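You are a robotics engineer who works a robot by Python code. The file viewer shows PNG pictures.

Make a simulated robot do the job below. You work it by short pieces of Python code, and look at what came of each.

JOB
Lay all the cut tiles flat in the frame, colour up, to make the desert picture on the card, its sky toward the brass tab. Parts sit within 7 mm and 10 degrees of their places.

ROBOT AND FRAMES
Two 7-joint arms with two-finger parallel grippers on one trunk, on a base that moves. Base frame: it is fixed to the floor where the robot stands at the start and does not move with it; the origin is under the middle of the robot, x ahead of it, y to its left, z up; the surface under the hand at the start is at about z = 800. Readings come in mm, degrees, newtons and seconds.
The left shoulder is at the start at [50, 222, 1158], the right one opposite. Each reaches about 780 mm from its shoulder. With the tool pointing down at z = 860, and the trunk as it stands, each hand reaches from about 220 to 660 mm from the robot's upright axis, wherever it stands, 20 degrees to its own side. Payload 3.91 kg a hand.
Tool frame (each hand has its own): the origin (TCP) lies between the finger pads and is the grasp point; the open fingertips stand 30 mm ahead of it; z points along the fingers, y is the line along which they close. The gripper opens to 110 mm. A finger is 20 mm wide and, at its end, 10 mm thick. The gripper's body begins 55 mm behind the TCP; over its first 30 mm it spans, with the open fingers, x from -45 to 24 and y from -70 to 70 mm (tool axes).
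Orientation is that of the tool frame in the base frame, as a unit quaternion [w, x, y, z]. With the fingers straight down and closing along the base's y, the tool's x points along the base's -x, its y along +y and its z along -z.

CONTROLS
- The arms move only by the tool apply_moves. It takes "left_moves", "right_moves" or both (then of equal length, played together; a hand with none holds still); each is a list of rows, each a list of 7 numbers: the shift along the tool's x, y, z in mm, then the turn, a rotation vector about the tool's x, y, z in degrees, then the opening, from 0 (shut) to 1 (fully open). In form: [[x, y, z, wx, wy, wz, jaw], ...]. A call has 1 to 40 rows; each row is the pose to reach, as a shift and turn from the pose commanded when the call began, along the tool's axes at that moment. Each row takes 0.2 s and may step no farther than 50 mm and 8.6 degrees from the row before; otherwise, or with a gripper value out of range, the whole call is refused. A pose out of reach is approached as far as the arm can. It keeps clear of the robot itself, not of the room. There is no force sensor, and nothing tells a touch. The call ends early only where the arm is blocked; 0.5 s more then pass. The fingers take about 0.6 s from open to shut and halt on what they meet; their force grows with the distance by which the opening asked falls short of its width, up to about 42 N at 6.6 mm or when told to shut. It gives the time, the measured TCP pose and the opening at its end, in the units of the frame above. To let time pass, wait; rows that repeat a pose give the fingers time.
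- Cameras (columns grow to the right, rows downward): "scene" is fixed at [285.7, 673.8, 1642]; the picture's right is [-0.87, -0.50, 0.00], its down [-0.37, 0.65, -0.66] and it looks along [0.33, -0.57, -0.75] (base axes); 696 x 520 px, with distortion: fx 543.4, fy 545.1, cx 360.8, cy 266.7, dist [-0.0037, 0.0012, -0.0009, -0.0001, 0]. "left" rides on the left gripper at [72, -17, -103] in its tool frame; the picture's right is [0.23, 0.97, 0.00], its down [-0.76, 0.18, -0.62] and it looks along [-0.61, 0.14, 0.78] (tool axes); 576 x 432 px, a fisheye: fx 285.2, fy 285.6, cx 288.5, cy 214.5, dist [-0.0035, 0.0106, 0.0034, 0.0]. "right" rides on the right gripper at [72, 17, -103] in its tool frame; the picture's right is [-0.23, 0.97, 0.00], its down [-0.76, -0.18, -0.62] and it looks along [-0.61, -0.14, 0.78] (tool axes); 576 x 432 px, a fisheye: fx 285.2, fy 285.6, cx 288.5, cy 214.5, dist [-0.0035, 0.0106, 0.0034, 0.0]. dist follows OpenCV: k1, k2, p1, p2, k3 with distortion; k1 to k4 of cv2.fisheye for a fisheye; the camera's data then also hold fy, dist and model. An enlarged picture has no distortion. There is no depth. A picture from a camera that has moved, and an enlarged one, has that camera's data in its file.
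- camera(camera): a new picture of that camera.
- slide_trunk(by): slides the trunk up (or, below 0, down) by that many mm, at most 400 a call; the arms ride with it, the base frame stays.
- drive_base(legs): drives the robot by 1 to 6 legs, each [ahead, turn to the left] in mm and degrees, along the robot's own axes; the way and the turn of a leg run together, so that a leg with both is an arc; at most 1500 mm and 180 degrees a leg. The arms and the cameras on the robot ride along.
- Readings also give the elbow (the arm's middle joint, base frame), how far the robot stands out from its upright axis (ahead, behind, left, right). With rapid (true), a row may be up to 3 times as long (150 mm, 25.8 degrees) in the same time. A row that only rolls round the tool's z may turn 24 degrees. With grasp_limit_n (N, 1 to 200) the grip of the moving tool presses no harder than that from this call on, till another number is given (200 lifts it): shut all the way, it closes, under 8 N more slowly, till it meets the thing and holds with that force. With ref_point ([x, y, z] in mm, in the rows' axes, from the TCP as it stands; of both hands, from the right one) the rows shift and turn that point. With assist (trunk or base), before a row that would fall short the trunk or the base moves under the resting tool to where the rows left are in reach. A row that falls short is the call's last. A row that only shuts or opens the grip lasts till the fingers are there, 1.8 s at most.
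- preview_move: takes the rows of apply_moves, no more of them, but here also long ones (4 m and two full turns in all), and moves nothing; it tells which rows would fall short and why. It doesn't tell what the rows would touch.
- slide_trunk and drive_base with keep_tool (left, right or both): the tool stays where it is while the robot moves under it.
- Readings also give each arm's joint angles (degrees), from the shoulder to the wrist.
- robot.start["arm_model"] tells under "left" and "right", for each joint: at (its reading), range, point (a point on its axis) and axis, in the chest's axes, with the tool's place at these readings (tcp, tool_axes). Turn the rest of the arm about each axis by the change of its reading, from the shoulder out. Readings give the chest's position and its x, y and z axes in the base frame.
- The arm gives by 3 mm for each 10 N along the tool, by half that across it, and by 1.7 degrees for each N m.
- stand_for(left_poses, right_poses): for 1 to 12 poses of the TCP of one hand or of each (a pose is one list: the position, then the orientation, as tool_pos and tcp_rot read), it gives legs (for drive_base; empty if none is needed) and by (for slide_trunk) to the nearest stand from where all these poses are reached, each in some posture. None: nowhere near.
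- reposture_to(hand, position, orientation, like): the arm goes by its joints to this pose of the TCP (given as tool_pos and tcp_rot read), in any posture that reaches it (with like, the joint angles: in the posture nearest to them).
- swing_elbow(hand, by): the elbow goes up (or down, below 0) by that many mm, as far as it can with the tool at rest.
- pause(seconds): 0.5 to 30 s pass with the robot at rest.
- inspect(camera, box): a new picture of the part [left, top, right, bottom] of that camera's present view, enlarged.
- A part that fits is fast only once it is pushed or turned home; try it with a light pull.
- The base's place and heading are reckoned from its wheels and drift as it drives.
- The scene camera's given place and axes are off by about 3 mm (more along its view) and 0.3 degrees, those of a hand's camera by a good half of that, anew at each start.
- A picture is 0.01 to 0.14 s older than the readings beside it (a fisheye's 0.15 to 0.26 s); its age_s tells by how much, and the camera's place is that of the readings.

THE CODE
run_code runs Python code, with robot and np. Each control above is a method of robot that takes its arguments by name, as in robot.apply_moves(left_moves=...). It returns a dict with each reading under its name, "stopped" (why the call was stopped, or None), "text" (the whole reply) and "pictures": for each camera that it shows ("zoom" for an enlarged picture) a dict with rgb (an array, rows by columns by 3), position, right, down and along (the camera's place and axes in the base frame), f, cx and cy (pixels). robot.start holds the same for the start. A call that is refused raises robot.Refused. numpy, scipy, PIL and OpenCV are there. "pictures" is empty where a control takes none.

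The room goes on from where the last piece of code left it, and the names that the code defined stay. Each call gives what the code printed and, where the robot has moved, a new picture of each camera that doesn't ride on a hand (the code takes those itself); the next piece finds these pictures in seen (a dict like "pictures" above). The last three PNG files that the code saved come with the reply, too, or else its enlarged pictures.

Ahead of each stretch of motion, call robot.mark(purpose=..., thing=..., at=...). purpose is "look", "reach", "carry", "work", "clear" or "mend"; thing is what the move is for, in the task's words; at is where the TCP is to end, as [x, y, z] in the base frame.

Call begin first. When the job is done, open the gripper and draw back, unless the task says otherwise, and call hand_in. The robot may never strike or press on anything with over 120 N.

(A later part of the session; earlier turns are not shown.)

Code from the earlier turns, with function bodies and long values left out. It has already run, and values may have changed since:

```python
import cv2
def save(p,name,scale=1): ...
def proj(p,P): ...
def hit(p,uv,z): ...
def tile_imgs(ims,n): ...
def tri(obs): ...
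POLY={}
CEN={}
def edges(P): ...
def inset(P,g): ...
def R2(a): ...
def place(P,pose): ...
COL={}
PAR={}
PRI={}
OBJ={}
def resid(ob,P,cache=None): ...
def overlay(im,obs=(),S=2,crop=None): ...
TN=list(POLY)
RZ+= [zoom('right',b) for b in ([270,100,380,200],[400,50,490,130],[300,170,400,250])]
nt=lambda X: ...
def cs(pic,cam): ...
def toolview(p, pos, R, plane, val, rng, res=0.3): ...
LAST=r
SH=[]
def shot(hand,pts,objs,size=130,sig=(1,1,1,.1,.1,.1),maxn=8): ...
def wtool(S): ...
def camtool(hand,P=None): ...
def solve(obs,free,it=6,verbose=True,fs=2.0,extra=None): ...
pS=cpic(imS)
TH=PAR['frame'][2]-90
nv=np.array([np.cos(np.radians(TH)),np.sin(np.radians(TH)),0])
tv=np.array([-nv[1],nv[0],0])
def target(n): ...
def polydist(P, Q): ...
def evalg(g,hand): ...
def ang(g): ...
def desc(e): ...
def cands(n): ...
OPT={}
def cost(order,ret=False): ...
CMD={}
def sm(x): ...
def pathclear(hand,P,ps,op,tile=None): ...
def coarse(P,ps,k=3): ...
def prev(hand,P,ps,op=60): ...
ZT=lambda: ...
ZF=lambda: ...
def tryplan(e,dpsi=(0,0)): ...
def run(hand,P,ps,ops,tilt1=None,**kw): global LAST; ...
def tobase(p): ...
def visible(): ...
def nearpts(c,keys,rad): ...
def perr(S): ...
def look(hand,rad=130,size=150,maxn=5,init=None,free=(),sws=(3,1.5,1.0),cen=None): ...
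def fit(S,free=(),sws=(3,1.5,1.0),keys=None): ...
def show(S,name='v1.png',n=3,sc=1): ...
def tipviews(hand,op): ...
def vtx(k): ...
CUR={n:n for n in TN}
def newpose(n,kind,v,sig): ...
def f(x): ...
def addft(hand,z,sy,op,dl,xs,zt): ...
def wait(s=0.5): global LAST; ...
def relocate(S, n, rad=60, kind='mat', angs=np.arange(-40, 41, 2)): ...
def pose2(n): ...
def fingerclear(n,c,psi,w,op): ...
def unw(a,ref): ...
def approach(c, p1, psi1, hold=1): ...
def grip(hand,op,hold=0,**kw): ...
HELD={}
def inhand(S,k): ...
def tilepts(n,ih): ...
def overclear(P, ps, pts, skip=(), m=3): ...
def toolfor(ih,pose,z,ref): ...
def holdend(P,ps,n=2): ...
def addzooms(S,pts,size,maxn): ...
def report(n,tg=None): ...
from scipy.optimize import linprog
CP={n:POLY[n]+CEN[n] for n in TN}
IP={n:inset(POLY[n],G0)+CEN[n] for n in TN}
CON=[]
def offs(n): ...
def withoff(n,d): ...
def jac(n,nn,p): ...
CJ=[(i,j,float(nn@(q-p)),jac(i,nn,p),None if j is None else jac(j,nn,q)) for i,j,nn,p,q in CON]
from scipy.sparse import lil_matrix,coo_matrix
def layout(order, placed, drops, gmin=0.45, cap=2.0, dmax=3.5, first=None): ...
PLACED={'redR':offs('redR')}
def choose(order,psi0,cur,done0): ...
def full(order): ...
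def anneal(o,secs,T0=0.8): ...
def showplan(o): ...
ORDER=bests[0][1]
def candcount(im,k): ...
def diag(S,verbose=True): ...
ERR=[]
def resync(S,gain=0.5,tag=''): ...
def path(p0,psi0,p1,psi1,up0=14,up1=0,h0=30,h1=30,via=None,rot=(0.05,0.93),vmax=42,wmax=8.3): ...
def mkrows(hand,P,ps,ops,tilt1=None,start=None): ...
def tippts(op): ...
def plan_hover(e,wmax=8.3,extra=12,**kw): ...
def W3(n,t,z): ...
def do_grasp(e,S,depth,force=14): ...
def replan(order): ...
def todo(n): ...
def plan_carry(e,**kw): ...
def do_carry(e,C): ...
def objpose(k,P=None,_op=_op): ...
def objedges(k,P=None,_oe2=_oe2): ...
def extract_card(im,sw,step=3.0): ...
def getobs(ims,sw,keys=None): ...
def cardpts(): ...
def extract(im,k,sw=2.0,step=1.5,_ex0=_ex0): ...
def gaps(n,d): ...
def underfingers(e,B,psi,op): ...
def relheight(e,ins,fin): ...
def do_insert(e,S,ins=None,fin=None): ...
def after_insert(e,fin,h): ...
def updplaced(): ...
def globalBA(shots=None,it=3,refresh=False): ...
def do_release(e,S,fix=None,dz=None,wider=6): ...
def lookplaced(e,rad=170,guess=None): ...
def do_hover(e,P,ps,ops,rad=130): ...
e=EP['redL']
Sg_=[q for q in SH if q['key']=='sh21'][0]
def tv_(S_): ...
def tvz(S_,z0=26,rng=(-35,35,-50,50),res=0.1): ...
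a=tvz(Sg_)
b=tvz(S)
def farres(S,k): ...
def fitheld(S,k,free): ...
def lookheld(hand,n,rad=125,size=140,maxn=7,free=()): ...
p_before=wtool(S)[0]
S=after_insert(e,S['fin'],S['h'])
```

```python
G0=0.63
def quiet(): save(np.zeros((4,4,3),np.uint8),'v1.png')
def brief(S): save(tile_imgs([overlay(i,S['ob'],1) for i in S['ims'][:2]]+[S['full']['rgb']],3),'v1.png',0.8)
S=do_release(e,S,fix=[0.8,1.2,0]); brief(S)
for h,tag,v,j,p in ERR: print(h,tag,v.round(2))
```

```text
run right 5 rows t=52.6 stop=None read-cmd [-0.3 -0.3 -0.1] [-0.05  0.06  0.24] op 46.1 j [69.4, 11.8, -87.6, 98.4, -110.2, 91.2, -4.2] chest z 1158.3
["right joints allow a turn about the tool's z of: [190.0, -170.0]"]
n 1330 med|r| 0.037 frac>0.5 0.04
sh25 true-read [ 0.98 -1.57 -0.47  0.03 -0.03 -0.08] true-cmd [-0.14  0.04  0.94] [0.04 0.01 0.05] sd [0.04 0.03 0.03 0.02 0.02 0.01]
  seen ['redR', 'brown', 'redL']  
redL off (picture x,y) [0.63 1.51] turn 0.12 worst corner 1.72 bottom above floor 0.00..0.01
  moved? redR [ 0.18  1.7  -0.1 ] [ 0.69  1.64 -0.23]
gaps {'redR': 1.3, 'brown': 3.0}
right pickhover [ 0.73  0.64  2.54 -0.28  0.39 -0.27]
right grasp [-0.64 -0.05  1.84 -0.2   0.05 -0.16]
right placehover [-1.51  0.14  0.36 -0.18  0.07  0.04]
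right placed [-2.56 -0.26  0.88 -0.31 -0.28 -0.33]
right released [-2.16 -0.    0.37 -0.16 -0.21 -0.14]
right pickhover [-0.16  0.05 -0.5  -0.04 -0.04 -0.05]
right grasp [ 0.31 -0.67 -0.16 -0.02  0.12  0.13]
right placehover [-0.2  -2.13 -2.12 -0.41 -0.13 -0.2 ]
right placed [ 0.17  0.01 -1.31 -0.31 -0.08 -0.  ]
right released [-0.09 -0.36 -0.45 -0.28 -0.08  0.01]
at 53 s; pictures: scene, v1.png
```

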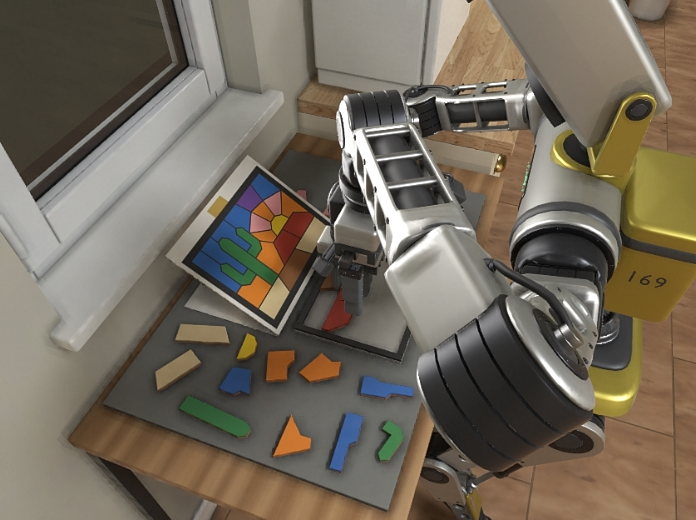

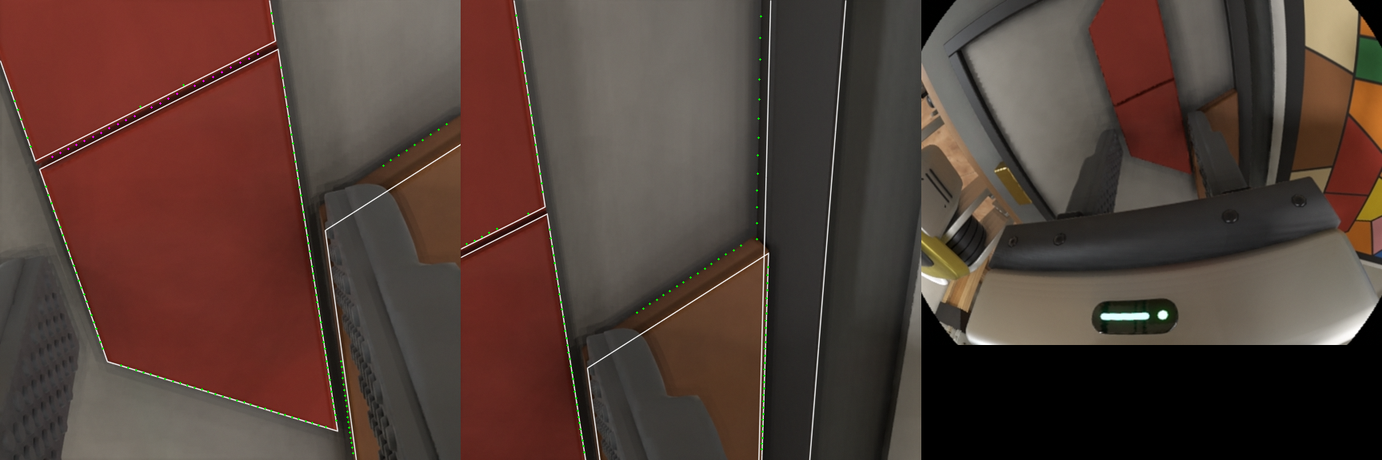

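```python
def buildcon(rim=(130.3,90.3)):
    global CON,CJ,IP
    IP={n:inset(POLY[n],G0)+CEN[n] for n in TN}; CON=[]
    for a_,i in enumerate(TN):
        di,ni,Li=edges(CP[i])
        for j in TN[a_+1:]:
            dj,nj,Lj=edges(CP[j]); found=False
            for u in range(len(Li)):
                for v in range(len(Lj)):
                    if ni[u]@nj[v]<-0.9995 and abs((CP[j][v]-CP[i][u])@ni[u])<0.4:
                        s=sorted([(CP[j][v]-CP[i][u])@di[u],(CP[j][(v+1)%len(Lj)]-CP[i][u])@di[u]]); lo,hi=max(0,s[0]),min(Li[u],s[1])
                        if hi-lo>1:
                            found=True
                            for x in(lo,hi): q=CP[i][u]+di[u]*x; CON.append((i,j,ni[u],q-ni[u]*G0,q+ni[u]*G0))
            if not found:
                best=(9,)
                for A_,B_,sw_ in((IP[i],IP[j],1),(IP[j],IP[i],-1)):
                    d,nn,L=edges(B_)
                    for p in A_:
                        s=np.clip(((p-B_)*d).sum(1),0,L); q=B_+s[:,None]*d; D=np.linalg.norm(q-p,axis=1); m_=D.argmin()
                        if D[m_]<best[0]: best=(D[m_],p,q[m_]) if sw_==1 else (D[m_],q[m_],p)
                if best[0]<7: CON.append((i,j,(best[2]-best[1])/best[0],best[1],best[2]))
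        for p in IP[i]:
            for ax in(0,1):
                if abs(p[ax])>rim[ax]-4.5:
                    nn=np.zeros(2);nn[ax]=np.sign(p[ax]);q=p.copy();q[ax]=rim[ax]*nn[ax]; CON.append((i,None,nn,p,q))
    CJ=[(i,j,float(nn@(q-p)),jac(i,nn,p),None if j is None else jac(j,nn,q)) for i,j,nn,p,q in CON]
buildcon()
# cells under the fingers near the brass tab
tb=hit(pS,np.array([[1413,656],[1451,664],[1424,743],[1386,733]])/0.7,ZF()+7); print(((tb[:,:2]-PAR['frame'][:2])@R2(PAR['frame'][2])).round(1))
print(tri([(cs(RZ[3],'right'),(121,960-576)),(pS,np.array([1413,656])/0.7)]),tri([(cs(RZ[3],'right'),(301,885-576)),(pS,np.array([1386,733])/0.7)]),ZF())
psi0={'left':TH-100,'right':CMD['right']['psi']}
def full(order,cap=2.3):
    t,out=choose(order,psi0,CURH,PLACED); L=layout(order,PLACED,{e['n'] for e,d in out if d},cap=cap)
    return (1e3,out,None) if L is None else (t+2.0*L[1],out,L[0])
CURH='right'; o=[q for q in ORDER if q not in PLACED]
bests=[anneal(o,80,0.8),anneal('purple blue5 blue3 tanR orangeR tanL orangeB blue1 armL blue2 trunk orangeC blue4 sun pinkR armR orangeT orangeL pinkL'.split(),80,0.8)]
for b_ in bests: showplan(b_[1])
```

```text
[[-20.6 104.1]
 [-22.  121.6]
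 [ 25.6 121.6]
 [ 26.  104.3]]
(array([495.7,  36.3, 826.1]), [0.1, 0.1]) (array([487.8,  82. , 825.7]), [0.0, 0.0]) 821.6397971785121
3812 -56.91919613388806
3540 -56.177457067405214
-56.91919613388806
l set  c=1.31 [-0.1 -0.5 -0. ] [0.4 3.5 0. ] tanL a90 f-1 par w35 off0 psi -119>-90 j -111>-17 D568 cl {'sill': 10} near {} nb ['orangeB'] rim
l set  c=1.90 [ 0.4  0.8 -0.1] [-1.4  3.5  0. ] orangeR a0 f-1 vtx w49 off-1 psi -88>-0 j -47>84 D344 cl {} near {} nb ['pinkR', 'sun'] rim
l set  c=2.30 [-0.5  0.5 -0. ] [ 1.8 -1.8  0. ] blue1 a90 f-1 par w95 off0 psi 4>-90 j 59>7 D273 cl {} near {} nb ['armL', 'orangeB'] rim
l set  c=1.74 [-0.5 -1.3 -0. ] [1.3 1.3 0. ] orangeB a0 f1 par w57 off0 psi -157>-180 j -107>-98 D406 cl {'card': 21} near {} nb ['trunk'] rim
l DROP c=2.30 [-0.5 -2.1 -0. ] [1.  1.8 0. ] armL a0 f1 par w19 off7 psi -107>-0 j -41>92 D211 cl {} near {} nb ['blue1', 'blue2']
l DROP c=2.30 [ 0.2  1.  -0. ] [-1.5  1.8  0. ] sun a90 f1 par w25 off0 psi -82>-90 j -41>-2 D471 cl {} near {} nb ['orangeT', 'pinkL', 'pinkR', 'redL', 'redR']
l DROP c=2.14 [-1.3 -0.6 -0. ] [ 1.7 -0.6  0. ] blue2 a0 f1 par w27 off-2 psi -171>-0 j -83>101 D235 cl {} near {} nb ['armL', 'blue1', 'trunk']
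l DROP c=2.30 [-1.3 -0.6 -0. ] [2.  1.5 0. ] trunk a0 f-1 par w27 off0 psi -5>0 j 18>92 D475 cl {} near {} nb ['armL', 'armR', 'blue2', 'orangeC']
l DROP c=2.30 [-0. -0. -0.] [-0.3  2.1  0. ] orangeC a90 f-1 par w53 off6 psi -24>-90 j 41>-5 D346 cl {} near {} nb ['armR', 'brown', 'redL']
r set  c=2.30 [-1.  -0.6 -0. ] [0.7 1.9 0. ] armR a0 f1 par w19 off8 psi 69>-0 j -25>-97 D219 cl {} near {} nb ['blue3', 'blue4', 'orangeL', 'pinkL']
r DROP c=2.30 [-0.   0.7 -0. ] [0.1 3.5 0. ] orangeL a51 f-1 vtx w26 off8 psi 53>51 j 14>-39 D456 cl {} near {} nb ['orangeC', 'pinkL', 'redL']
r DROP c=2.30 [ 0.2 -0.  -0. ] [-0.7  2.8  0. ] pinkR a120 f-1 vtx w39 off3 psi -104>-60 j -128>-156 D546 cl {'card': 10} near {} nb ['blue5', 'orangeR', 'orangeT', 'purple']
r DROP c=2.30 [-0.3 -0.1 -0. ] [0.  2.4 0. ] pinkL a12 f-1 vtx w45 off-8 psi -96>12 j -142>-86 D461 cl {'card': 15} near {} nb ['armR', 'blue4', 'orangeL', 'orangeT', 'purple']
r DROP c=2.30 [-1.2  0.2 -0. ] [1.3 2.5 0. ] orangeT a82 f-1 vtx w39 off-3 psi 9>82 j -71>-16 D287 cl {} near {} nb ['pinkL', 'purple', 'sun']
r set  c=1.17 [ 0.  -0.2 -0. ] [0.9 0.  0. ] purple a160 f1 vtx w57 off-2 psi 163>160 j 111>53 D401 cl {} near {} nb ['blue4', 'blue5'] rim
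r DROP c=1.42 [-1.1 -0.5 -0. ] [0. 0. 0.] blue3 a90 f1 par w69 off0 psi 154>90 j 95>-11 D349 cl {} near {} nb ['armR', 'trunk'] rim
r DROP c=1.06 [-0.1 -0.1 -0. ] [0. 0. 0.] blue5 a72 f1 vtx w52 off-9 psi 100>72 j 68>-30 D449 cl {} near {} nb ['orangeR', 'pinkR'] rim
l DROP c=1.27 [-1.  -0.3 -0. ] [0. 0. 0.] blue4 a13 f-1 vtx w50 off0 psi -169>13 j -135>119 D460 cl {} near {'sun': 2} nb ['armR', 'blue3', 'purple']
l DROP c=1.73 [-0.8  1.  -0. ] [0. 0. 0.] tanR a0 f1 vtx w98 off-13 psi 106>-180 j 126>-107 D553 cl {'card': 15, 'sill': 19} near {} nb ['brown', 'redL', 'redR'] rim
-56.177457067405214
l set  c=1.31 [-0.1 -0.5 -0. ] [0.4 3.5 0. ] tanL a90 f-1 par w35 off0 psi -119>-90 j -111>-17 D568 cl {'sill': 10} near {} nb ['orangeB'] rim
l set  c=1.90 [ 0.4  0.8 -0.1] [-1.4  3.5  0. ] orangeR a0 f-1 vtx w49 off-1 psi -88>-0 j -47>84 D344 cl {} near {} nb ['pinkR', 'sun'] rim
l set  c=2.30 [-0.5 -1.3 -0. ] [1.8 1.8 0. ] orangeB a0 f-1 par w57 off0 psi 23>-0 j 73>82 D406 cl {'card': 21} near {} nb ['trunk'] rim
l DROP c=2.30 [-0.  -0.9 -0. ] [-1.1  1.7  0. ] orangeC a90 f-1 par w53 off6 psi -24>-90 j 41>-5 D346 cl {} near {} nb ['armR', 'brown', 'redL']
l DROP c=2.30 [ 0.2  1.  -0. ] [-1.5  1.8  0. ] sun a90 f1 par w25 off0 psi -82>-90 j -41>-2 D471 cl {} near {} nb ['orangeT', 'pinkL', 'pinkR', 'redL', 'redR']
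l set  c=1.74 [-0.5 -0.  -0. ] [ 1.3 -0.8  0. ] blue1 a0 f1 par w29 off-2 psi -86>-180 j -29>-81 D269 cl {} near {} nb ['armL', 'blue2'] rim
l DROP c=2.30 [-0.6 -2.1 -0. ] [1.5 1.8 0. ] armL a0 f1 par w19 off7 psi -107>-0 j -41>92 D211 cl {} near {} nb ['blue1', 'blue2']
l DROP c=1.73 [-0.8  1.  -0. ] [0. 0. 0.] tanR a0 f1 vtx w98 off-13 psi 106>-180 j 126>-107 D553 cl {'card': 15, 'sill': 19} near {} nb ['brown', 'redL', 'redR'] rim
l DROP c=2.14 [-1.3 -0.6 -0. ] [ 1.7 -0.6  0. ] blue2 a0 f1 par w27 off-2 psi -171>-0 j -83>101 D235 cl {} near {} nb ['armL', 'blue1', 'trunk']
r DROP c=2.30 [ 0.6  0.7 -0. ] [-1.   1.8  0. ] orangeL a51 f-1 vtx w26 off8 psi 53>51 j 14>-39 D456 cl {} near {} nb ['orangeC', 'pinkL', 'redL']
r DROP c=2.30 [ 0.2 -0.  -0. ] [-0.7  2.8  0. ] pinkR a120 f-1 vtx w39 off3 psi -104>-60 j -128>-156 D546 cl {'card': 10} near {} nb ['blue5', 'orangeR', 'orangeT', 'purple']
r DROP c=2.30 [ 0.2 -0.  -0. ] [0.  2.4 0. ] pinkL a12 f-1 vtx w45 off-8 psi -96>12 j -142>-86 D461 cl {'card': 15} near {} nb ['armR', 'blue4', 'orangeL', 'orangeT', 'purple']
r DROP c=2.30 [-0.7  0.2 -0. ] [1.1 3.5 0. ] orangeT a82 f-1 vtx w39 off-3 psi 9>82 j -71>-16 D287 cl {} near {} nb ['pinkL', 'purple', 'sun']
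r set  c=1.13 [ 0.1 -0.2 -0. ] [1. 0. 0.] purple a160 f1 vtx w57 off-2 psi 163>160 j 111>53 D401 cl {} near {} nb ['blue4', 'blue5'] rim
r set  c=2.30 [-0.4  0.5 -0. ] [ 0.2 -1.8  0. ] blue3 a90 f1 par w69 off0 psi 154>90 j 95>-11 D349 cl {} near {} nb ['armR', 'trunk'] rim
r DROP c=1.78 [-0.3 -0.3 -0. ] [0.4 0.2 0. ] armR a0 f1 par w19 off8 psi 69>-0 j -25>-97 D219 cl {} near {} nb ['blue3', 'blue4', 'orangeL', 'pinkL']
r DROP c=1.06 [-0.1 -0.1 -0. ] [0. 0. 0.] blue5 a0 f-1 vtx w50 off10 psi 28>-0 j 0>-100 D466 cl {} near {'orangeL': 2} nb ['orangeT', 'pinkR', 'purple'] rim
l DROP c=1.40 [-0.5 -0.1  0.3] [0. 0. 0.] trunk a0 f-1 par w27 off0 psi -5>0 j 18>92 D475 cl {} near {} nb ['armL', 'armR', 'blue2', 'orangeC']
l DROP c=1.23 [-0.3 -0.3 -0. ] [0. 0. 0.] blue4 a13 f1 vtx w50 off0 psi 11>-167 j 45>-61 D460 cl {} near {'sun': 2} nb ['armR', 'blue3', 'purple']
at 53 s; pictures: none, as the robot has not moved
```

```python
TABH=5
def layout(order,placed,drops,gmin=0.35,cap=2.4,dmax=3.8,first=None):
    NV=15; ix={n:NV*k for k,n in enumerate(order)}; N=NV*len(order); R_=[];C_=[];V_=[];b=[]
    def add(terms,rhs):
        r=len(b)
        for c0,v in terms:
            if isinstance(v,np.ndarray): R_.extend((r,r,r));C_.extend((c0,c0+1,c0+2));V_.extend(v)
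            else: R_.append(r);C_.append(c0);V_.append(v)
        b.append(rhs)
    for i,j,g,Ji,Jj in CJ:
        if i in placed and (j is None or j in placed): continue
        if j is None:
            add([(ix[i],Ji)]+([(ix[i]+6,0.6)] if i in drops else []),g-(0 if i in drops else gmin-0.2)); add([(ix[i]+3,Ji),(ix[i]+6,1)],g+0.2); continue
        if i in placed: g=g-Ji@placed[i]; add([(ix[j],-Jj)],g-gmin); add([(ix[j]+3,-Jj),(ix[j]+6,1)],g)
        elif j in placed: g=g+Jj@placed[j]; add([(ix[i],Ji)],g-gmin); add([(ix[i]+3,Ji),(ix[i]+6,1)],g)
        else:
            add([(ix[i],Ji),(ix[j],-Jj)],g-gmin)
            if ix[i]>ix[j]: add([(ix[i]+3,Ji),(ix[j],-Jj),(ix[i]+6,1)],g)
            else: add([(ix[i],Ji),(ix[j]+3,-Jj),(ix[j]+6,1)],g)
    cost_=np.zeros(N); bd=[]
    for n in order:
        k=ix[n]
        for a in range(3):
            for s in(1,-1): add([(k+a,s),(k+7+a,-1)],0); add([(k+a,s),(k+3+a,-s),(k+10+a,-1)],0)
        add([(k+13,1),(k+6,-1)],0); add([(k+14,1),(k+6,-1)],0)
        cost_[k+6]=-0.6; cost_[k+13]=-5; cost_[k+14]=-1.6; cost_[k+7:k+10]=[.02,.02,.3]; cost_[k+10:k+13]=[.04,.04,2.0]
        bd+=[(-dmax,dmax)]*2+[(-2,2)]+[(-9,9)]*2+[(-2,2)]+[(-2,cap)]+[(0,None)]*3+[(0,7)]*3+[(-2,1.45),(-2,1.9)]
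    s=linprog(cost_,A_ub=coo_matrix((V_,(R_,C_)),shape=(len(b),N)).tocsr(),b_ub=b,bounds=bd,method='highs')
    if s.x is None: return None
    return {n:(s.x[k:k+3],s.x[k+3:k+6],s.x[k+6]) for n,k in ix.items()},s.fun+len(order)*(0.6*cap+5*1.45+1.6*1.9)
def full(order):
    t,out=choose(order,psi0,CURH,PLACED); L=layout(order,PLACED,{e['n'] for e,d in out if d})
    return (1e3,out,None) if L is None else (t+2.5*L[1],out,L[0])
import os; print(os.cpu_count())
bests=[anneal('blue5 orangeR tanR tanL orangeB blue1 armL blue2 trunk orangeC sun pinkR purple blue4 blue3 armR orangeT orangeL pinkL'.split(),100,1.0),
 anneal('tanR orangeR tanL orangeB blue1 armL blue2 trunk orangeC sun blue4 blue5 pinkR purple blue3 orangeT armR orangeL pinkL'.split(),100,1.0)]
for b_ in bests: showplan(b_[1])
```

```text
2
5510 50.849199238019466
5299 49.18373097048311
50.849199238019466
l set  c=2.01 [-0.1 -0.8 -0. ] [0.9 7.  0. ] tanL a90 f-1 par w35 off0 psi -119>-90 j -111>-17 D568 cl {'sill': 10} near {} nb ['orangeB'] rim
l set  c=2.40 [ 0.6  0.6 -0.3] [-2.   4.9  0. ] orangeR a0 f-1 vtx w49 off-1 psi -88>-0 j -47>84 D344 cl {} near {} nb ['pinkR', 'sun'] rim
l set  c=2.40 [-0.8  0.8 -0. ] [ 2. -2.  0.] blue1 a90 f-1 par w95 off0 psi 4>-90 j 59>7 D273 cl {} near {} nb ['armL', 'orangeB'] rim
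l set  c=2.04 [-0.8 -1.5 -0. ] [1.7 1.5 0. ] orangeB a0 f1 par w57 off0 psi -157>-180 j -107>-98 D406 cl {'card': 21} near {} nb ['trunk'] rim
l DROP c=2.40 [-0.5  0.9 -0. ] [-0.9  2.   0. ] sun a90 f1 par w25 off0 psi -82>-90 j -41>-2 D471 cl {} near {} nb ['orangeT', 'pinkL', 'pinkR', 'redL', 'redR']
l DROP c=2.40 [-0.8 -2.4 -0. ] [1.1 2.  0. ] armL a0 f1 par w19 off7 psi -107>-0 j -41>92 D211 cl {} near {} nb ['blue1', 'blue2']
l DROP c=2.40 [-1.7 -0.5 -0. ] [ 2.  -0.8  0. ] blue2 a0 f-1 par w27 off-2 psi 9>-180 j 97>-79 D235 cl {} near {} nb ['armL', 'blue1', 'trunk']
l DROP c=2.40 [-1.7 -1.1 -0. ] [2.2 2.  0. ] trunk a0 f-1 par w27 off0 psi -5>0 j 18>92 D475 cl {} near {} nb ['armL', 'armR', 'blue2', 'orangeC']
l DROP c=2.40 [-0.4 -1.1 -0. ] [-0.2  2.9  0. ] orangeC a90 f-1 par w53 off6 psi -24>-90 j 41>-5 D346 cl {} near {} nb ['armR', 'brown', 'redL']
r set  c=2.40 [-1.2 -0.  -0. ] [0. 2. 0.] orangeT a12 f-1 vtx w37 off6 psi 119>192 j 38>93 D292 cl {} near {} nb ['blue5', 'pinkL', 'pinkR', 'purple']
r DROP c=2.40 [0.2 0.6 0.1] [-1.4  2.   0. ] orangeL a51 f-1 vtx w26 off8 psi 53>51 j 14>-39 D456 cl {} near {} nb ['orangeC', 'pinkL', 'redL']
r DROP c=2.40 [-0.3 -0.1 -0. ] [-3.3  5.3  0. ] pinkL a12 f1 vtx w45 off-8 psi 84>192 j 38>94 D461 cl {'card': 15} near {} nb ['armR', 'blue4', 'orangeL', 'orangeT', 'purple']
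r set  c=1.73 [-1.7  0.8 -0. ] [ 0.5 -1.4  0. ] blue3 a90 f1 par w69 off-4 psi 154>90 j 94>-12 D346 cl {} near {} nb ['armR'] rim
r set  c=1.70 [-1.2  0.8 -0. ] [ 7.  -1.4  0. ] purple a160 f1 vtx w57 off-2 psi 163>160 j 111>53 D401 cl {} near {} nb ['blue4', 'blue5'] rim
r DROP c=1.90 [ 0.1 -0.3 -0. ] [0.  1.5 0. ] pinkR a120 f-1 vtx w39 off3 psi -104>-60 j -128>-156 D546 cl {'card': 10} near {} nb ['blue5', 'orangeR', 'orangeT', 'purple']
r DROP c=2.19 [-1.4 -0.4 -0. ] [0.6 0.3 0. ] armR a0 f1 par w19 off8 psi 69>-0 j -25>-97 D219 cl {} near {} nb ['blue3', 'blue4', 'orangeL', 'pinkL']
r DROP c=1.29 [-0.2 -0.2 -0. ] [0. 0. 0.] blue5 a0 f-1 vtx w50 off10 psi 28>-0 j 0>-100 D466 cl {} near {'orangeL': 2} nb ['orangeT', 'pinkR', 'purple'] rim
l DROP c=1.45 [-1.2 -0.3 -0. ] [0. 0. 0.] blue4 a13 f-1 vtx w50 off0 psi -169>13 j -135>119 D460 cl {} near {'sun': 2} nb ['armR', 'blue3', 'purple']
l DROP c=1.81 [-0.7  0.9 -0. ] [0. 0. 0.] tanR a0 f1 vtx w98 off-13 psi 106>-180 j 126>-107 D553 cl {'card': 15, 'sill': 19} near {} nb ['brown', 'redL', 'redR'] rim
49.18373097048311
l set  c=2.01 [-0.1 -0.8 -0. ] [0.9 7.  0. ] tanL a90 f-1 par w35 off0 psi -119>-90 j -111>-17 D568 cl {'sill': 10} near {} nb ['orangeB'] rim
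l set  c=2.40 [ 0.6  0.6 -0.3] [-2.   4.9  0. ] orangeR a0 f-1 vtx w49 off-1 psi -88>-0 j -47>84 D344 cl {} near {} nb ['pinkR', 'sun'] rim
l set  c=2.40 [-0.8  0.8 -0. ] [ 2. -2.  0.] blue1 a90 f-1 par w95 off0 psi 4>-90 j 59>7 D273 cl {} near {} nb ['armL', 'orangeB'] rim
l set  c=2.04 [-0.8 -1.5 -0. ] [1.7 1.5 0. ] orangeB a0 f1 par w57 off0 psi -157>-180 j -107>-98 D406 cl {'card': 21} near {} nb ['trunk'] rim
l DROP c=2.40 [-0.7  0.9 -0. ] [-0.6  2.   0. ] sun a90 f1 par w25 off0 psi -82>-90 j -41>-2 D471 cl {} near {} nb ['orangeT', 'pinkL', 'pinkR', 'redL', 'redR']
l DROP c=2.40 [-0.8 -2.4 -0. ] [1.1 2.  0. ] armL a0 f1 par w19 off7 psi -107>-0 j -41>92 D211 cl {} near {} nb ['blue1', 'blue2']
l DROP c=1.81 [-0.7  0.9 -0. ] [0. 0. 0.] tanR a0 f1 vtx w98 off-13 psi 106>-180 j 126>-107 D553 cl {'card': 15, 'sill': 19} near {} nb ['brown', 'redL', 'redR'] rim
l DROP c=2.40 [-1.7 -0.5 -0. ] [ 2.  -0.8  0. ] blue2 a0 f1 par w27 off-2 psi -171>-0 j -83>101 D235 cl {} near {} nb ['armL', 'blue1', 'trunk']
l DROP c=2.40 [-1.7 -1.1 -0. ] [2.2 2.  0. ] trunk a0 f-1 par w27 off0 psi -5>0 j 18>92 D475 cl {} near {} nb ['armL', 'armR', 'blue2', 'orangeC']
l DROP c=2.40 [-0.4 -1.1 -0. ] [-0.2  2.9  0. ] orangeC a90 f-1 par w53 off6 psi -24>-90 j 41>-5 D346 cl {} near {} nb ['armR', 'brown', 'redL']
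r set  c=1.73 [-1.7  0.8 -0. ] [ 0.5 -1.4  0. ] blue3 a90 f1 par w69 off-4 psi 154>90 j 94>-12 D346 cl {} near {} nb ['armR'] rim
r DROP c=2.19 [-2.6 -0.2 -0. ] [1.8 0.  0. ] armR a0 f1 par w19 off8 psi 69>-0 j -25>-97 D219 cl {} near {} nb ['blue3', 'blue4', 'orangeL', 'pinkL']
r DROP c=2.40 [-0.  -0.6 -0. ] [-0.4  2.6  0. ] pinkR a120 f-1 vtx w39 off3 psi -104>-60 j -128>-156 D546 cl {'card': 10} near {} nb ['blue5', 'orangeR', 'orangeT', 'purple']
r set  c=2.40 [ 0.1  0.8 -0. ] [-2.9 -2.   0. ] purple a160 f-1 vtx w57 off-2 psi -17>-20 j -69>-127 D401 cl {} near {} nb ['blue4', 'blue5'] rim
r DROP c=1.77 [-0.8  1.4 -0. ] [-7.  0.  0.] orangeT a82 f-1 vtx w39 off-3 psi 9>82 j -71>-16 D287 cl {} near {} nb ['pinkL', 'purple', 'sun']
r DROP c=1.29 [-0.2 -0.2 -0. ] [0. 0. 0.] blue5 a72 f1 vtx w52 off-9 psi 100>72 j 68>-30 D449 cl {} near {} nb ['orangeR', 'pinkR'] rim
r DROP c=2.40 [-2.5  0.6  0.1] [1.1 2.  0. ] orangeL a51 f-1 vtx w26 off8 psi 53>51 j 14>-39 D456 cl {} near {} nb ['orangeC', 'pinkL', 'redL']
r DROP c=2.31 [-0.4 -0.  -0. ] [-1.5  1.5  0. ] pinkL a12 f1 vtx w45 off-8 psi 84>192 j 38>94 D461 cl {'card': 15} near {} nb ['armR', 'blue4', 'orangeL', 'orangeT', 'purple']
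l DROP c=1.45 [-1.5 -0.3 -0. ] [0. 0. 0.] blue4 a13 f-1 vtx w50 off0 psi -169>13 j -135>119 D460 cl {} near {'sun': 2} nb ['armR', 'blue3', 'purple']
at 53 s; pictures: none, as the robot has not moved
```

```python
def isedge(c):
    i,j,nn,p,q=c; return j is None or abs(np.linalg.norm(q-p)-2*G0)<1e-6
EDG=[isedge(c) for c in CON]
import re
def layout(order,placed,drops,gmin=0.35,cap=2.4,dmax=3.8):
    NV=15; ix={n:NV*k for k,n in enumerate(order)}; N=NV*len(order); R_=[];C_=[];V_=[];b=[]
    def add(terms,rhs):
        r=len(b)
        for c0,v in terms:
            if isinstance(v,np.ndarray): R_.extend((r,r,r));C_.extend((c0,c0+1,c0+2));V_.extend(v)
            else: R_.append(r);C_.append(c0);V_.append(v)
        b.append(rhs)
    for (i,j,g,Ji,Jj),ed in zip(CJ,EDG):
        if i in placed and (j is None or j in placed): continue
        if j is None:
            add([(ix[i],Ji)]+([(ix[i]+6,0.6)] if i in drops else []),g-(0 if i in drops else gmin-0.2)); add([(ix[i]+3,Ji),(ix[i]+6,1)],g+0.2); continue
        x=0 if ed else 1.6
        if i in placed: g=g-Ji@placed[i]; add([(ix[j],-Jj)],g-gmin+x/3); add([(ix[j]+3,-Jj),(ix[j]+6,1)],g+x)
        elif j in placed: g=g+Jj@placed[j]; add([(ix[i],Ji)],g-gmin+x/3); add([(ix[i]+3,Ji),(ix[i]+6,1)],g+x)
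        else:
            add([(ix[i],Ji),(ix[j],-Jj)],g-gmin)
            if ix[i]>ix[j]: add([(ix[i]+3,Ji),(ix[j],-Jj),(ix[i]+6,1)],g+x)
            else: add([(ix[i],Ji),(ix[j]+3,-Jj),(ix[j]+6,1)],g+x)
    cost_=np.zeros(N); bd=[]
    for n in order:
        k=ix[n]
        for a in range(3):
            for s in(1,-1): add([(k+a,s),(k+7+a,-1)],0); add([(k+a,s),(k+3+a,-s),(k+10+a,-1)],0)
        add([(k+13,1),(k+6,-1)],0); add([(k+14,1),(k+6,-1)],0)
        cost_[k+6]=-0.6; cost_[k+13]=-5; cost_[k+14]=-1.6; cost_[k+7:k+10]=[.02,.02,.3]; cost_[k+10:k+13]=[.04,.04,2.0]
        bd+=[(-dmax,dmax)]*2+[(-2,2)]+[(-9,9)]*2+[(-2,2)]+[(-2,cap)]+[(0,None)]*3+[(0,7)]*3+[(-2,1.45),(-2,1.9)]
    s=linprog(cost_,A_ub=coo_matrix((V_,(R_,C_)),shape=(len(b),N)).tocsr(),b_ub=b,bounds=bd,method='highs')
    if s.x is None: return None
    return {n:(s.x[k:k+3],s.x[k+3:k+6],s.x[k+6]) for n,k in ix.items()},s.fun+len(order)*(0.6*cap+5*1.45+1.6*1.9)
def picpoly(n,d): return (IP[n]-CEN[n])@R2(d[2]).T+CEN[n]+d[:2]
def exact(n,d,placed):
    A=picpoly(n,d); out={'rim':float((np.array([130.55,90.55])-np.abs(A)).min())}
    for q,v in placed.items():
        if q!=n and np.linalg.norm(CEN[q]-CEN[n])<125:
            B=picpoly(q,v); g=min(polydist(A,B).min(),polydist(B,A).min())
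            if g<6: out[q]=float(g)
    return out
def bestins(n,fin,placed,cap=2.4,R=8):
    best=(-9,)
    def sc(d):
        c=min(exact(n,d,placed).values()); return min(c,cap)-0.035*np.linalg.norm(d[:2]-fin[:2])-0.1*abs(d[2]-fin[2]),c
    c=[(sc(fin+[x,y,0])[0],x,y) for x in np.arange(-R,R+.1,1) for y in np.arange(-R,R+.1,1)]; _,x,y=max(c); d=fin+[x,y,0]
    from scipy.optimize import minimize
    s=minimize(lambda v:-sc(v)[0],d,method='Nelder-Mead',options=dict(initial_simplex=[d,d+[.5,0,0],d+[0,.5,0],d+[0,0,.2]],xatol=.03,fatol=.003))
    d=s.x; return d,sc(d)[1],min(min(exact(n,fin+(d-fin)*f,placed).values()) for f in(0,.2,.4,.6,.8))
def showplan(o):
    c,out,L=full(o); print(round(c,2)); pl=dict(PLACED)
    for e,dr in out:
        v=L[e['n']]; d,cx,cp_=bestins(e['n'],v[0],pl); pl[e['n']]=v[0]
        print(e['hand'][0],'DROP' if dr else 'set ','c=%.2f/%.2f'%(v[2],cx),v[0].round(1),(d-v[0]).round(1),desc(e))
    return out
o1='blue5 purple orangeR tanR tanL orangeB blue1 armL blue2 trunk orangeC sun blue4 pinkR blue3 armR orangeT orangeL pinkL'.split()
showplan(o1)
b1=anneal(o1,100,0.5); showplan(b1[1])
```

```text
58.45
r set  c=2.40/2.40 [ 0.8  0.8 -0. ] [-2. -2.  0.] blue5 a72 f1 vtx w52 off-9 psi 100>72 j 68>-30 D449 cl {} near {} nb ['orangeR', 'pinkR'] rim
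r DROP c=1.90/2.41 [ 1.4 -0.2 -0. ] [-2.6 -1.  -0. ] purple a160 f-1 vtx w57 off-2 psi -17>-20 j -69>-127 D401 cl {} near {} nb ['blue4', 'blue5'] rim
l set  c=1.43/1.01 [ 0.8  0.7 -0. ] [-0.6  1.1 -0. ] orangeR a0 f-1 vtx w49 off-1 psi -88>-0 j -47>84 D344 cl {} near {} nb ['pinkR', 'sun'] rim
l DROP c=1.81/1.83 [-0.7  0.9 -0. ] [ 0. -0.  0.] tanR a0 f1 vtx w98 off-13 psi 106>-180 j 126>-107 D553 cl {'card': 15, 'sill': 19} near {} nb ['brown', 'redL', 'redR'] rim
l set  c=2.01/2.41 [-0.1 -0.8 -0. ] [1.3 8.9 0. ] tanL a90 f-1 par w35 off0 psi -119>-90 j -111>-17 D568 cl {'sill': 10} near {} nb ['orangeB'] rim
l set  c=2.40/2.40 [-0.8 -1.7 -0. ] [2.  2.1 0. ] orangeB a0 f1 par w57 off0 psi -157>-180 j -107>-98 D406 cl {'card': 21} near {} nb ['trunk'] rim
l set  c=2.04/2.06 [-0.8 -0.  -0. ] [ 1.7 -0.9  0. ] blue1 a0 f1 par w29 off-2 psi -86>-180 j -29>-81 D269 cl {} near {} nb ['armL', 'blue2'] rim
l DROP c=2.40/2.41 [-0.9 -2.4 -0. ] [1.3 1.9 0. ] armL a0 f1 par w19 off7 psi -107>-0 j -41>92 D211 cl {} near {} nb ['blue1', 'blue2']
l DROP c=2.40/2.42 [-1.7 -0.5 -0. ] [ 2.1 -0.7 -0. ] blue2 a0 f-1 par w27 off-2 psi 9>-180 j 97>-79 D235 cl {} near {} nb ['armL', 'blue1', 'trunk']
l DROP c=2.40/2.41 [-1.8 -1.1  0.3] [2.7 2.1 0. ] trunk a0 f-1 par w27 off0 psi -5>0 j 18>92 D475 cl {} near {} nb ['armL', 'armR', 'blue2', 'orangeC']
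l DROP c=2.40/2.40 [-0.4 -1.1 -0. ] [0.  3.2 0. ] orangeC a90 f-1 par w53 off6 psi -24>-90 j 41>-5 D346 cl {} near {} nb ['armR', 'brown', 'redL']
l DROP c=2.40/2.40 [-0.2  0.9 -0. ] [-0.9  2.  -0. ] sun a90 f1 par w25 off0 psi -82>-90 j -41>-2 D471 cl {} near {} nb ['orangeT', 'pinkL', 'pinkR', 'redL', 'redR']
l set  c=2.40/2.40 [-0.7  0.8 -0. ] [ 0. -2.  0.] blue4 a115 f1 vtx w51 off10 psi -66>-245 j -34>-138 D461 cl {} near {} nb ['blue3', 'pinkL'] rim
r DROP c=1.45/0.91 [ 0.4  0.7 -0. ] [ 0.8 -0.2  0. ] pinkR a120 f-1 vtx w39 off3 psi -104>-60 j -128>-156 D546 cl {'card': 10} near {} nb ['blue5', 'orangeR', 'orangeT', 'purple']
r set  c=1.75/1.74 [-2.1  0.3 -0. ] [ 0.9 -0.9 -0. ] blue3 a90 f1 par w69 off-4 psi 154>90 j 94>-12 D346 cl {} near {} nb ['armR'] rim
r DROP c=1.90/1.91 [-1.8 -0.3  0.3] [0.5 0.  0. ] armR a0 f1 par w19 off8 psi 69>-0 j -25>-97 D219 cl {} near {} nb ['blue3', 'blue4', 'orangeL', 'pinkL']
r DROP c=1.08/0.99 [-1.6  0.7 -0. ] [-1.  -0.1 -0. ] orangeT a82 f-1 vtx w39 off-3 psi 9>82 j -71>-16 D287 cl {} near {} nb ['pinkL', 'purple', 'sun']
r DROP c=2.22/1.53 [-2.6  0.6 -0. ] [1.2 1.2 0.1] orangeL a51 f-1 vtx w26 off8 psi 53>51 j 14>-39 D456 cl {} near {} nb ['orangeC', 'pinkL', 'redL']
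r DROP c=1.47/1.47 [-1.6  0.1 -0. ] [0. 0. 0.] pinkL a12 f1 vtx w45 off-8 psi 84>192 j 38>94 D461 cl {'card': 15} near {} nb ['armR', 'blue4', 'orangeL', 'orangeT', 'purple']
5041 43.33074837963865
43.33
l set  c=2.01/2.41 [-0.1 -0.8 -0. ] [1.3 8.9 0. ] tanL a90 f-1 par w35 off0 psi -119>-90 j -111>-17 D568 cl {'sill': 10} near {} nb ['orangeB'] rim
l set  c=2.40/2.40 [ 0.8  0.7 -0. ] [-2.   4.5  0. ] orangeR a0 f-1 vtx w49 off-1 psi -88>-0 j -47>84 D344 cl {} near {} nb ['pinkR', 'sun'] rim
l set  c=2.40/2.40 [-0.8  0.8 -0. ] [ 2. -2.  0.] blue1 a90 f-1 par w95 off0 psi 4>-90 j 59>7 D273 cl {} near {} nb ['armL', 'orangeB'] rim
l DROP c=2.40/2.40 [-1.8  0.9 -0. ] [-0.  2.  0.] sun a90 f1 par w25 off0 psi -82>-90 j -41>-2 D471 cl {} near {} nb ['orangeT', 'pinkL', 'pinkR', 'redL', 'redR']
l DROP c=1.81/1.83 [-0.7  0.9 -0. ] [ 0. -0.  0.] tanR a0 f1 vtx w98 off-13 psi 106>-180 j 126>-107 D553 cl {'card': 15, 'sill': 19} near {} nb ['brown', 'redL', 'redR'] rim
l set  c=2.04/2.04 [-0.8 -1.5 -0. ] [1.6 1.5 0. ] orangeB a0 f1 par w57 off0 psi -157>-180 j -107>-98 D406 cl {'card': 21} near {} nb ['trunk'] rim
r set  c=2.40/2.40 [-0.6  1.3 -0. ] [-0.9  1.2  0. ] pinkL a12 f1 vtx w45 off-8 psi 84>192 j 38>94 D461 cl {'card': 15} near {} nb ['armR', 'blue4', 'orangeL', 'orangeT', 'purple']
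l DROP c=2.40/2.40 [-0.8 -2.4 -0. ] [1.2 2.1 0. ] armL a0 f1 par w19 off7 psi -107>-0 j -41>92 D211 cl {} near {} nb ['blue1', 'blue2']
l set  c=2.14/2.41 [-0.4  0.5 -0. ] [-8.1 -1.7 -0. ] blue4 a13 f1 vtx w50 off0 psi 11>-167 j 45>-61 D460 cl {} near {'sun': 2} nb ['armR', 'blue3', 'purple']
l DROP c=2.40/2.42 [-1.7 -0.5 -0. ] [ 2.1 -0.7 -0. ] blue2 a0 f1 par w27 off-2 psi -171>-0 j -83>101 D235 cl {} near {} nb ['armL', 'blue1', 'trunk']
l DROP c=2.40/2.41 [-1.7 -1.1 -0. ] [2.2 2.1 0. ] trunk a0 f-1 par w27 off0 psi -5>0 j 18>92 D475 cl {} near {} nb ['armL', 'armR', 'blue2', 'orangeC']
l DROP c=2.40/2.40 [-1.4 -1.1 -0. ] [0.9 2.9 0. ] orangeC a90 f-1 par w53 off6 psi -24>-90 j 41>-5 D346 cl {} near {} nb ['armR', 'brown', 'redL']
r DROP c=2.40/2.40 [-1.3 -0.  -0. ] [1.8 2.1 0. ] orangeT a12 f-1 vtx w37 off6 psi 119>192 j 38>93 D292 cl {} near {} nb ['blue5', 'pinkL', 'pinkR', 'purple']
r DROP c=1.71/2.40 [-1.2 -0.1 -0. ] [18.5 -1.2  0.2] purple a160 f1 vtx w57 off-2 psi 163>160 j 111>53 D401 cl {} near {} nb ['blue4', 'blue5'] rim
r set  c=1.73/1.75 [-1.7  0.8 -0. ] [ 0.8 -1.4 -0. ] blue3 a90 f1 par w69 off-4 psi 154>90 j 94>-12 D346 cl {} near {} nb ['armR'] rim
r set  c=1.90/1.56 [ 0.8  0.8 -0. ] [-1.7 -1.2 -0. ] blue5 a72 f1 vtx w52 off-8 psi 100>72 j 68>-30 D450 cl {} near {} nb ['pinkR'] rim
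r DROP c=1.90/1.90 [-0.4  2.2 -0. ] [-2.4 -0.   0. ] orangeL a51 f-1 vtx w26 off8 psi 53>51 j 14>-39 D456 cl {} near {} nb ['orangeC', 'pinkL', 'redL']
r DROP c=1.89/1.89 [-1.1  0.2 -0. ] [0. 0. 0.] armR a0 f1 par w19 off8 psi 69>-0 j -25>-97 D219 cl {} near {} nb ['blue3', 'blue4', 'orangeL', 'pinkL']
r DROP c=1.80/1.74 [-0.5  0.6 -0. ] [ 0.1 -0.  -0. ] pinkR a120 f-1 vtx w39 off3 psi -104>-60 j -128>-156 D546 cl {'card': 10} near {} nb ['blue5', 'orangeR', 'orangeT', 'purple']
at 53 s; pictures: none, as the robot has not moved
```

```python
import inspect as _i
import time
p=robot.camera(camera='scene')['pictures']['scene']
from PIL import Image
Image.fromarray(p['rgb']).resize((1392,1040),Image.LANCZOS).save('v1.png')
print(CMD); print(PLACED); print(LAST['text'])
```

```text
{'left': {'p': array([ 492.54669609,  277.19099915, 1148.70151275]), 'R': array([[-9.84527606e-01, -1.75220759e-01,  1.75442999e-03],
       [-1.75222495e-01,  9.84528460e-01, -8.88569263e-04],
       [-1.57159048e-03, -1.18223657e-03, -9.99998066e-01]]), 'psi': np.float64(-169.90838123216906), 'op': 110.0}, 'right': {'p': array([620.93545459, 108.45901274, 863.22755326]), 'R': array([[-1.73814482e-01,  9.84778414e-01, -2.56642804e-05],
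       [ 9.84772764e-01,  1.73813396e-01, -3.39210954e-03],
       [-3.33601546e-03, -6.14871247e-04, -9.99994246e-01]]), 'psi': np.float64(100.0097319465162), 'op': 46.6}}
{'redR': array([ 0.68800388,  1.63894493, -0.22633631]), 'brown': array([-0.73722013, -0.27317052, -0.16050438]), 'redL': array([0.63391003, 1.51017112, 0.12060772])}
t: 52.6
left_tool_pos: [494.6, 275.8, 1147.4]
left_tcp_rot: [0.0, -0.085, 0.996, -0.001]
left_opening: 110.2
left_joint angles: [-12.4, 127.8, 46.3, 130.1, -43.6, 85.8, -121.8]
left_elbow: [294.6, 482.4, 1345.4]
right_tool_pos: [622.3, 105.9, 862.8]
right_tcp_rot: [0.001, 0.642, 0.766, -0.002]
right_opening: 46.1
right_joint angles: [69.4, 11.8, -87.6, 98.4, -110.2, 91.2, -4.2]
right_elbow: [633.6, -182.5, 1056.3]
right joints allow a turn about the tool's z of: [190.0, -170.0]
trunk travel left (down, up): [-400.0, 82.0]
robot x, y, heading: [266.7, 20.7, 9.9]
stands out: [421.0, 293.0, 518.0, 312.0]
chest position: [266.3, 22.6, 1158.3]
chest axes: [[0.9854, 0.1702, 0.0], [-0.1702, 0.9854, 0.0], [0.0, 0.0, 1.0]]
at 53 s; pictures: v1.png
```

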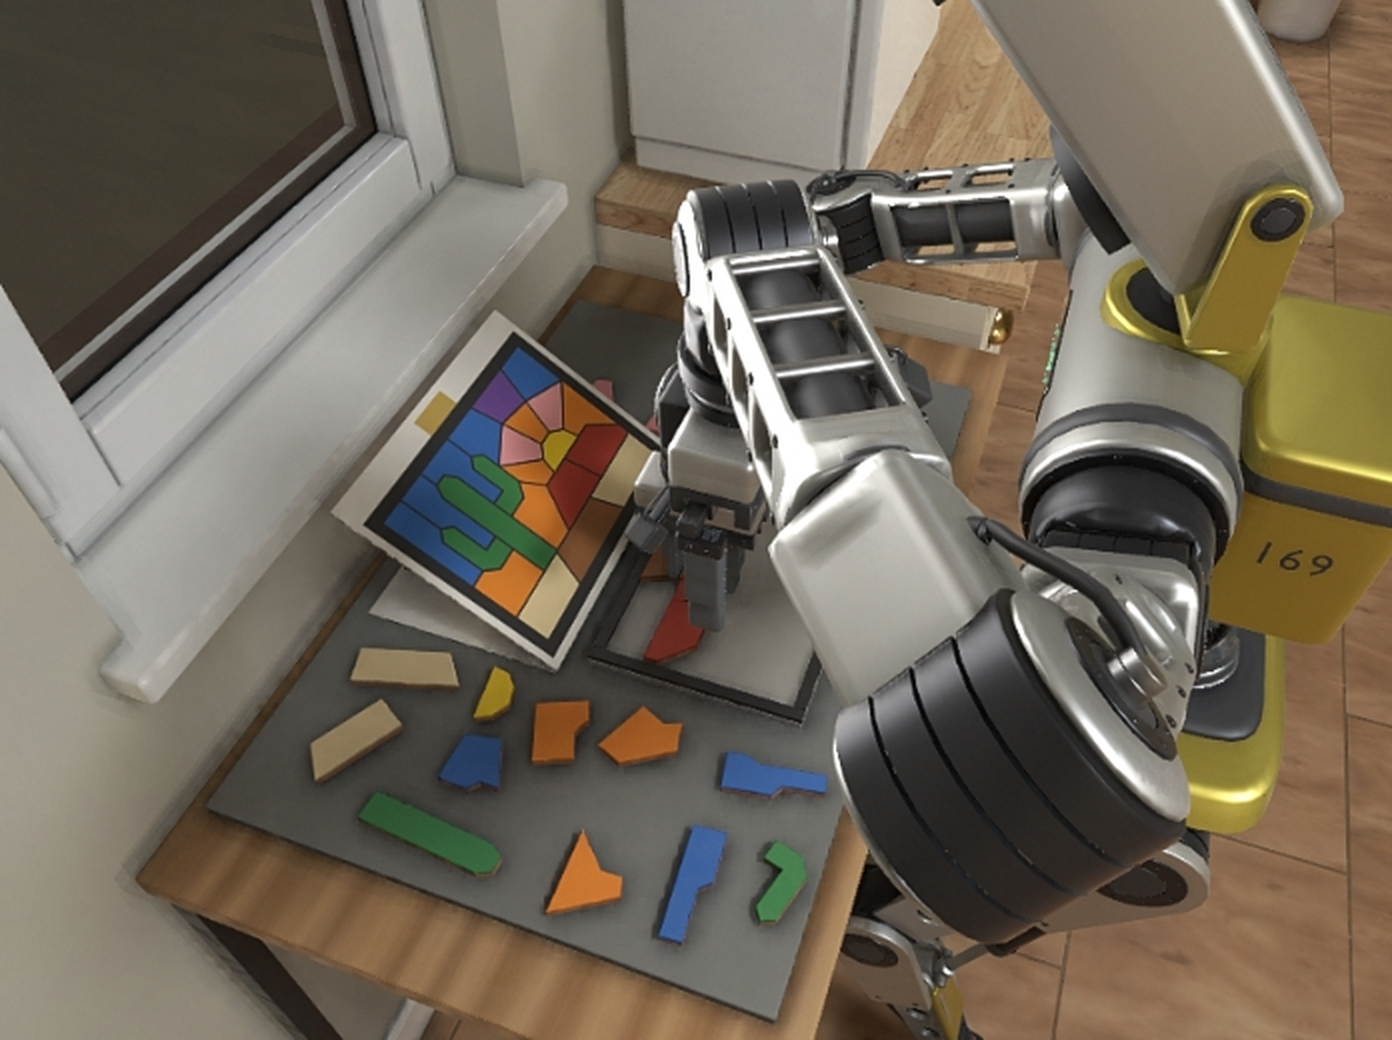

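```python
def drawmap(name='v2.png',extra=None):
    sc=1.5; W,H=1400,800; im=np.full((H,W,3),90,np.uint8)
    def px(X):
        X=np.atleast_2d(X); n=X@nv[:2]; t=X@tv[:2]; return np.c_[W/2-(t-20)*sc,H-(n-420)*sc]
    for n in TN:
        col=tuple(int(v) for v in np.clip(np.array(COL[n])*(255 if np.max(COL[n])<=1.5 else 1),0,255))
        Q=px(place(inset(POLY[n],0.7),pose2(n))); cv2.fillPoly(im,[np.round(Q).astype(np.int32)],col); cv2.putText(im,n,tuple(int(v) for v in Q.mean(0)-[22,0]),0,0.42,(255,255,255),1)
        if n not in PLACED:
            Q=px(place(POLY[n],target(n))); cv2.polylines(im,[np.round(Q).astype(np.int32)],True,col,1); cv2.putText(im,n,tuple(int(v) for v in Q.mean(0)-[18,0]),0,0.33,(255,255,255),1)
    def w(n,t): return (n*nv+t*tv)[:2]
    cv2.polylines(im,[np.round(px(np.array([w(722,-168),w(722,134),w(920,134),w(920,-168)]))).astype(np.int32)],True,(255,255,255),1)
    Image.fromarray(im).save(name)
drawmap()
for n in TN: print(n,np.round(nt(np.r_[pose2(n)[:2],0])[:2],0) if n not in PLACED else 'placed',len(OPT.get(n,[])))
print(b1[0],b1[1]); print(psi0,CURH)
o=showplan(b1[1])
```

```text
blue1 [536. 278.] 9
blue2 [509. 175.] 4
blue3 [ 627. -260.] 8
blue4 [747. 245.] 12
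purple [ 689. -234.] 14
blue5 [ 734. -328.] 7
pinkL [ 750. -204.] 4
orangeT [ 563. -203.] 14
pinkR [ 841. -216.] 1
orangeL [ 736. -268.] 6
orangeR [616. 309.] 10
sun [761. 178.] 4
redL placed 11
redR placed 3
orangeC [622. 175.] 11
orangeB [694. 192.] 11
trunk [750. 315.] 10
armL [470. 257.] 7
armR [ 492. -211.] 14
tanL [856. 259.] 4
brown placed 2
tanR [852. 181.] 1
43.33074837963865 ['tanL', 'orangeR', 'blue1', 'sun', 'tanR', 'orangeB', 'pinkL', 'armL', 'blue4', 'blue2', 'trunk', 'orangeC', 'orangeT', 'purple', 'blue3', 'blue5', 'orangeL', 'armR', 'pinkR']
{'left': np.float64(-90.13442150123373), 'right': np.float64(100.0097319465162)} right
43.33
l set  c=2.01/2.41 [-0.1 -0.8 -0. ] [1.3 8.9 0. ] tanL a90 f-1 par w35 off0 psi -119>-90 j -111>-17 D568 cl {'sill': 10} near {} nb ['orangeB'] rim
l set  c=2.40/2.40 [ 0.8  0.7 -0. ] [-2.   4.5  0. ] orangeR a0 f-1 vtx w49 off-1 psi -88>-0 j -47>84 D344 cl {} near {} nb ['pinkR', 'sun'] rim
l set  c=2.40/2.40 [-0.8  0.8 -0. ] [ 2. -2.  0.] blue1 a90 f-1 par w95 off0 psi 4>-90 j 59>7 D273 cl {} near {} nb ['armL', 'orangeB'] rim
l DROP c=2.40/2.40 [-1.8  0.9 -0. ] [-0.  2.  0.] sun a90 f1 par w25 off0 psi -82>-90 j -41>-2 D471 cl {} near {} nb ['orangeT', 'pinkL', 'pinkR', 'redL', 'redR']
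l DROP c=1.81/1.83 [-0.7  0.9 -0. ] [ 0. -0.  0.] tanR a0 f1 vtx w98 off-13 psi 106>-180 j 126>-107 D553 cl {'card': 15, 'sill': 19} near {} nb ['brown', 'redL', 'redR'] rim
l set  c=2.04/2.04 [-0.8 -1.5 -0. ] [1.6 1.5 0. ] orangeB a0 f1 par w57 off0 psi -157>-180 j -107>-98 D406 cl {'card': 21} near {} nb ['trunk'] rim
r set  c=2.40/2.40 [-0.6  1.3 -0. ] [-0.9  1.2  0. ] pinkL a12 f1 vtx w45 off-8 psi 84>192 j 38>94 D461 cl {'card': 15} near {} nb ['armR', 'blue4', 'orangeL', 'orangeT', 'purple']
l DROP c=2.40/2.40 [-0.8 -2.4 -0. ] [1.2 2.1 0. ] armL a0 f1 par w19 off7 psi -107>-0 j -41>92 D211 cl {} near {} nb ['blue1', 'blue2']
l set  c=2.14/2.41 [-0.4  0.5 -0. ] [-8.1 -1.7 -0. ] blue4 a13 f1 vtx w50 off0 psi 11>-167 j 45>-61 D460 cl {} near {'sun': 2} nb ['armR', 'blue3', 'purple']
l DROP c=2.40/2.42 [-1.7 -0.5 -0. ] [ 2.1 -0.7 -0. ] blue2 a0 f1 par w27 off-2 psi -171>-0 j -83>101 D235 cl {} near {} nb ['armL', 'blue1', 'trunk']
l DROP c=2.40/2.41 [-1.7 -1.1 -0. ] [2.2 2.1 0. ] trunk a0 f-1 par w27 off0 psi -5>0 j 18>92 D475 cl {} near {} nb ['armL', 'armR', 'blue2', 'orangeC']
l DROP c=2.40/2.40 [-1.4 -1.1 -0. ] [0.9 2.9 0. ] orangeC a90 f-1 par w53 off6 psi -24>-90 j 41>-5 D346 cl {} near {} nb ['armR', 'brown', 'redL']
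r DROP c=2.40/2.40 [-1.3 -0.  -0. ] [1.8 2.1 0. ] orangeT a12 f-1 vtx w37 off6 psi 119>192 j 38>93 D292 cl {} near {} nb ['blue5', 'pinkL', 'pinkR', 'purple']
r DROP c=1.71/2.40 [-1.2 -0.1 -0. ] [18.5 -1.2  0.2] purple a160 f1 vtx w57 off-2 psi 163>160 j 111>53 D401 cl {} near {} nb ['blue4', 'blue5'] rim
r set  c=1.73/1.75 [-1.7  0.8 -0. ] [ 0.8 -1.4 -0. ] blue3 a90 f1 par w69 off-4 psi 154>90 j 94>-12 D346 cl {} near {} nb ['armR'] rim
r set  c=1.90/1.56 [ 0.8  0.8 -0. ] [-1.7 -1.2 -0. ] blue5 a72 f1 vtx w52 off-8 psi 100>72 j 68>-30 D450 cl {} near {} nb ['pinkR'] rim
r DROP c=1.90/1.90 [-0.4  2.2 -0. ] [-2.4 -0.   0. ] orangeL a51 f-1 vtx w26 off8 psi 53>51 j 14>-39 D456 cl {} near {} nb ['orangeC', 'pinkL', 'redL']
r DROP c=1.89/1.89 [-1.1  0.2 -0. ] [0. 0. 0.] armR a0 f1 par w19 off8 psi 69>-0 j -25>-97 D219 cl {} near {} nb ['blue3', 'blue4', 'orangeL', 'pinkL']
r DROP c=1.80/1.74 [-0.5  0.6 -0. ] [ 0.1 -0.  -0. ] pinkR a120 f-1 vtx w39 off3 psi -104>-60 j -128>-156 D546 cl {'card': 10} near {} nb ['blue5', 'orangeR', 'orangeT', 'purple']
at 53 s; pictures: v2.png
```

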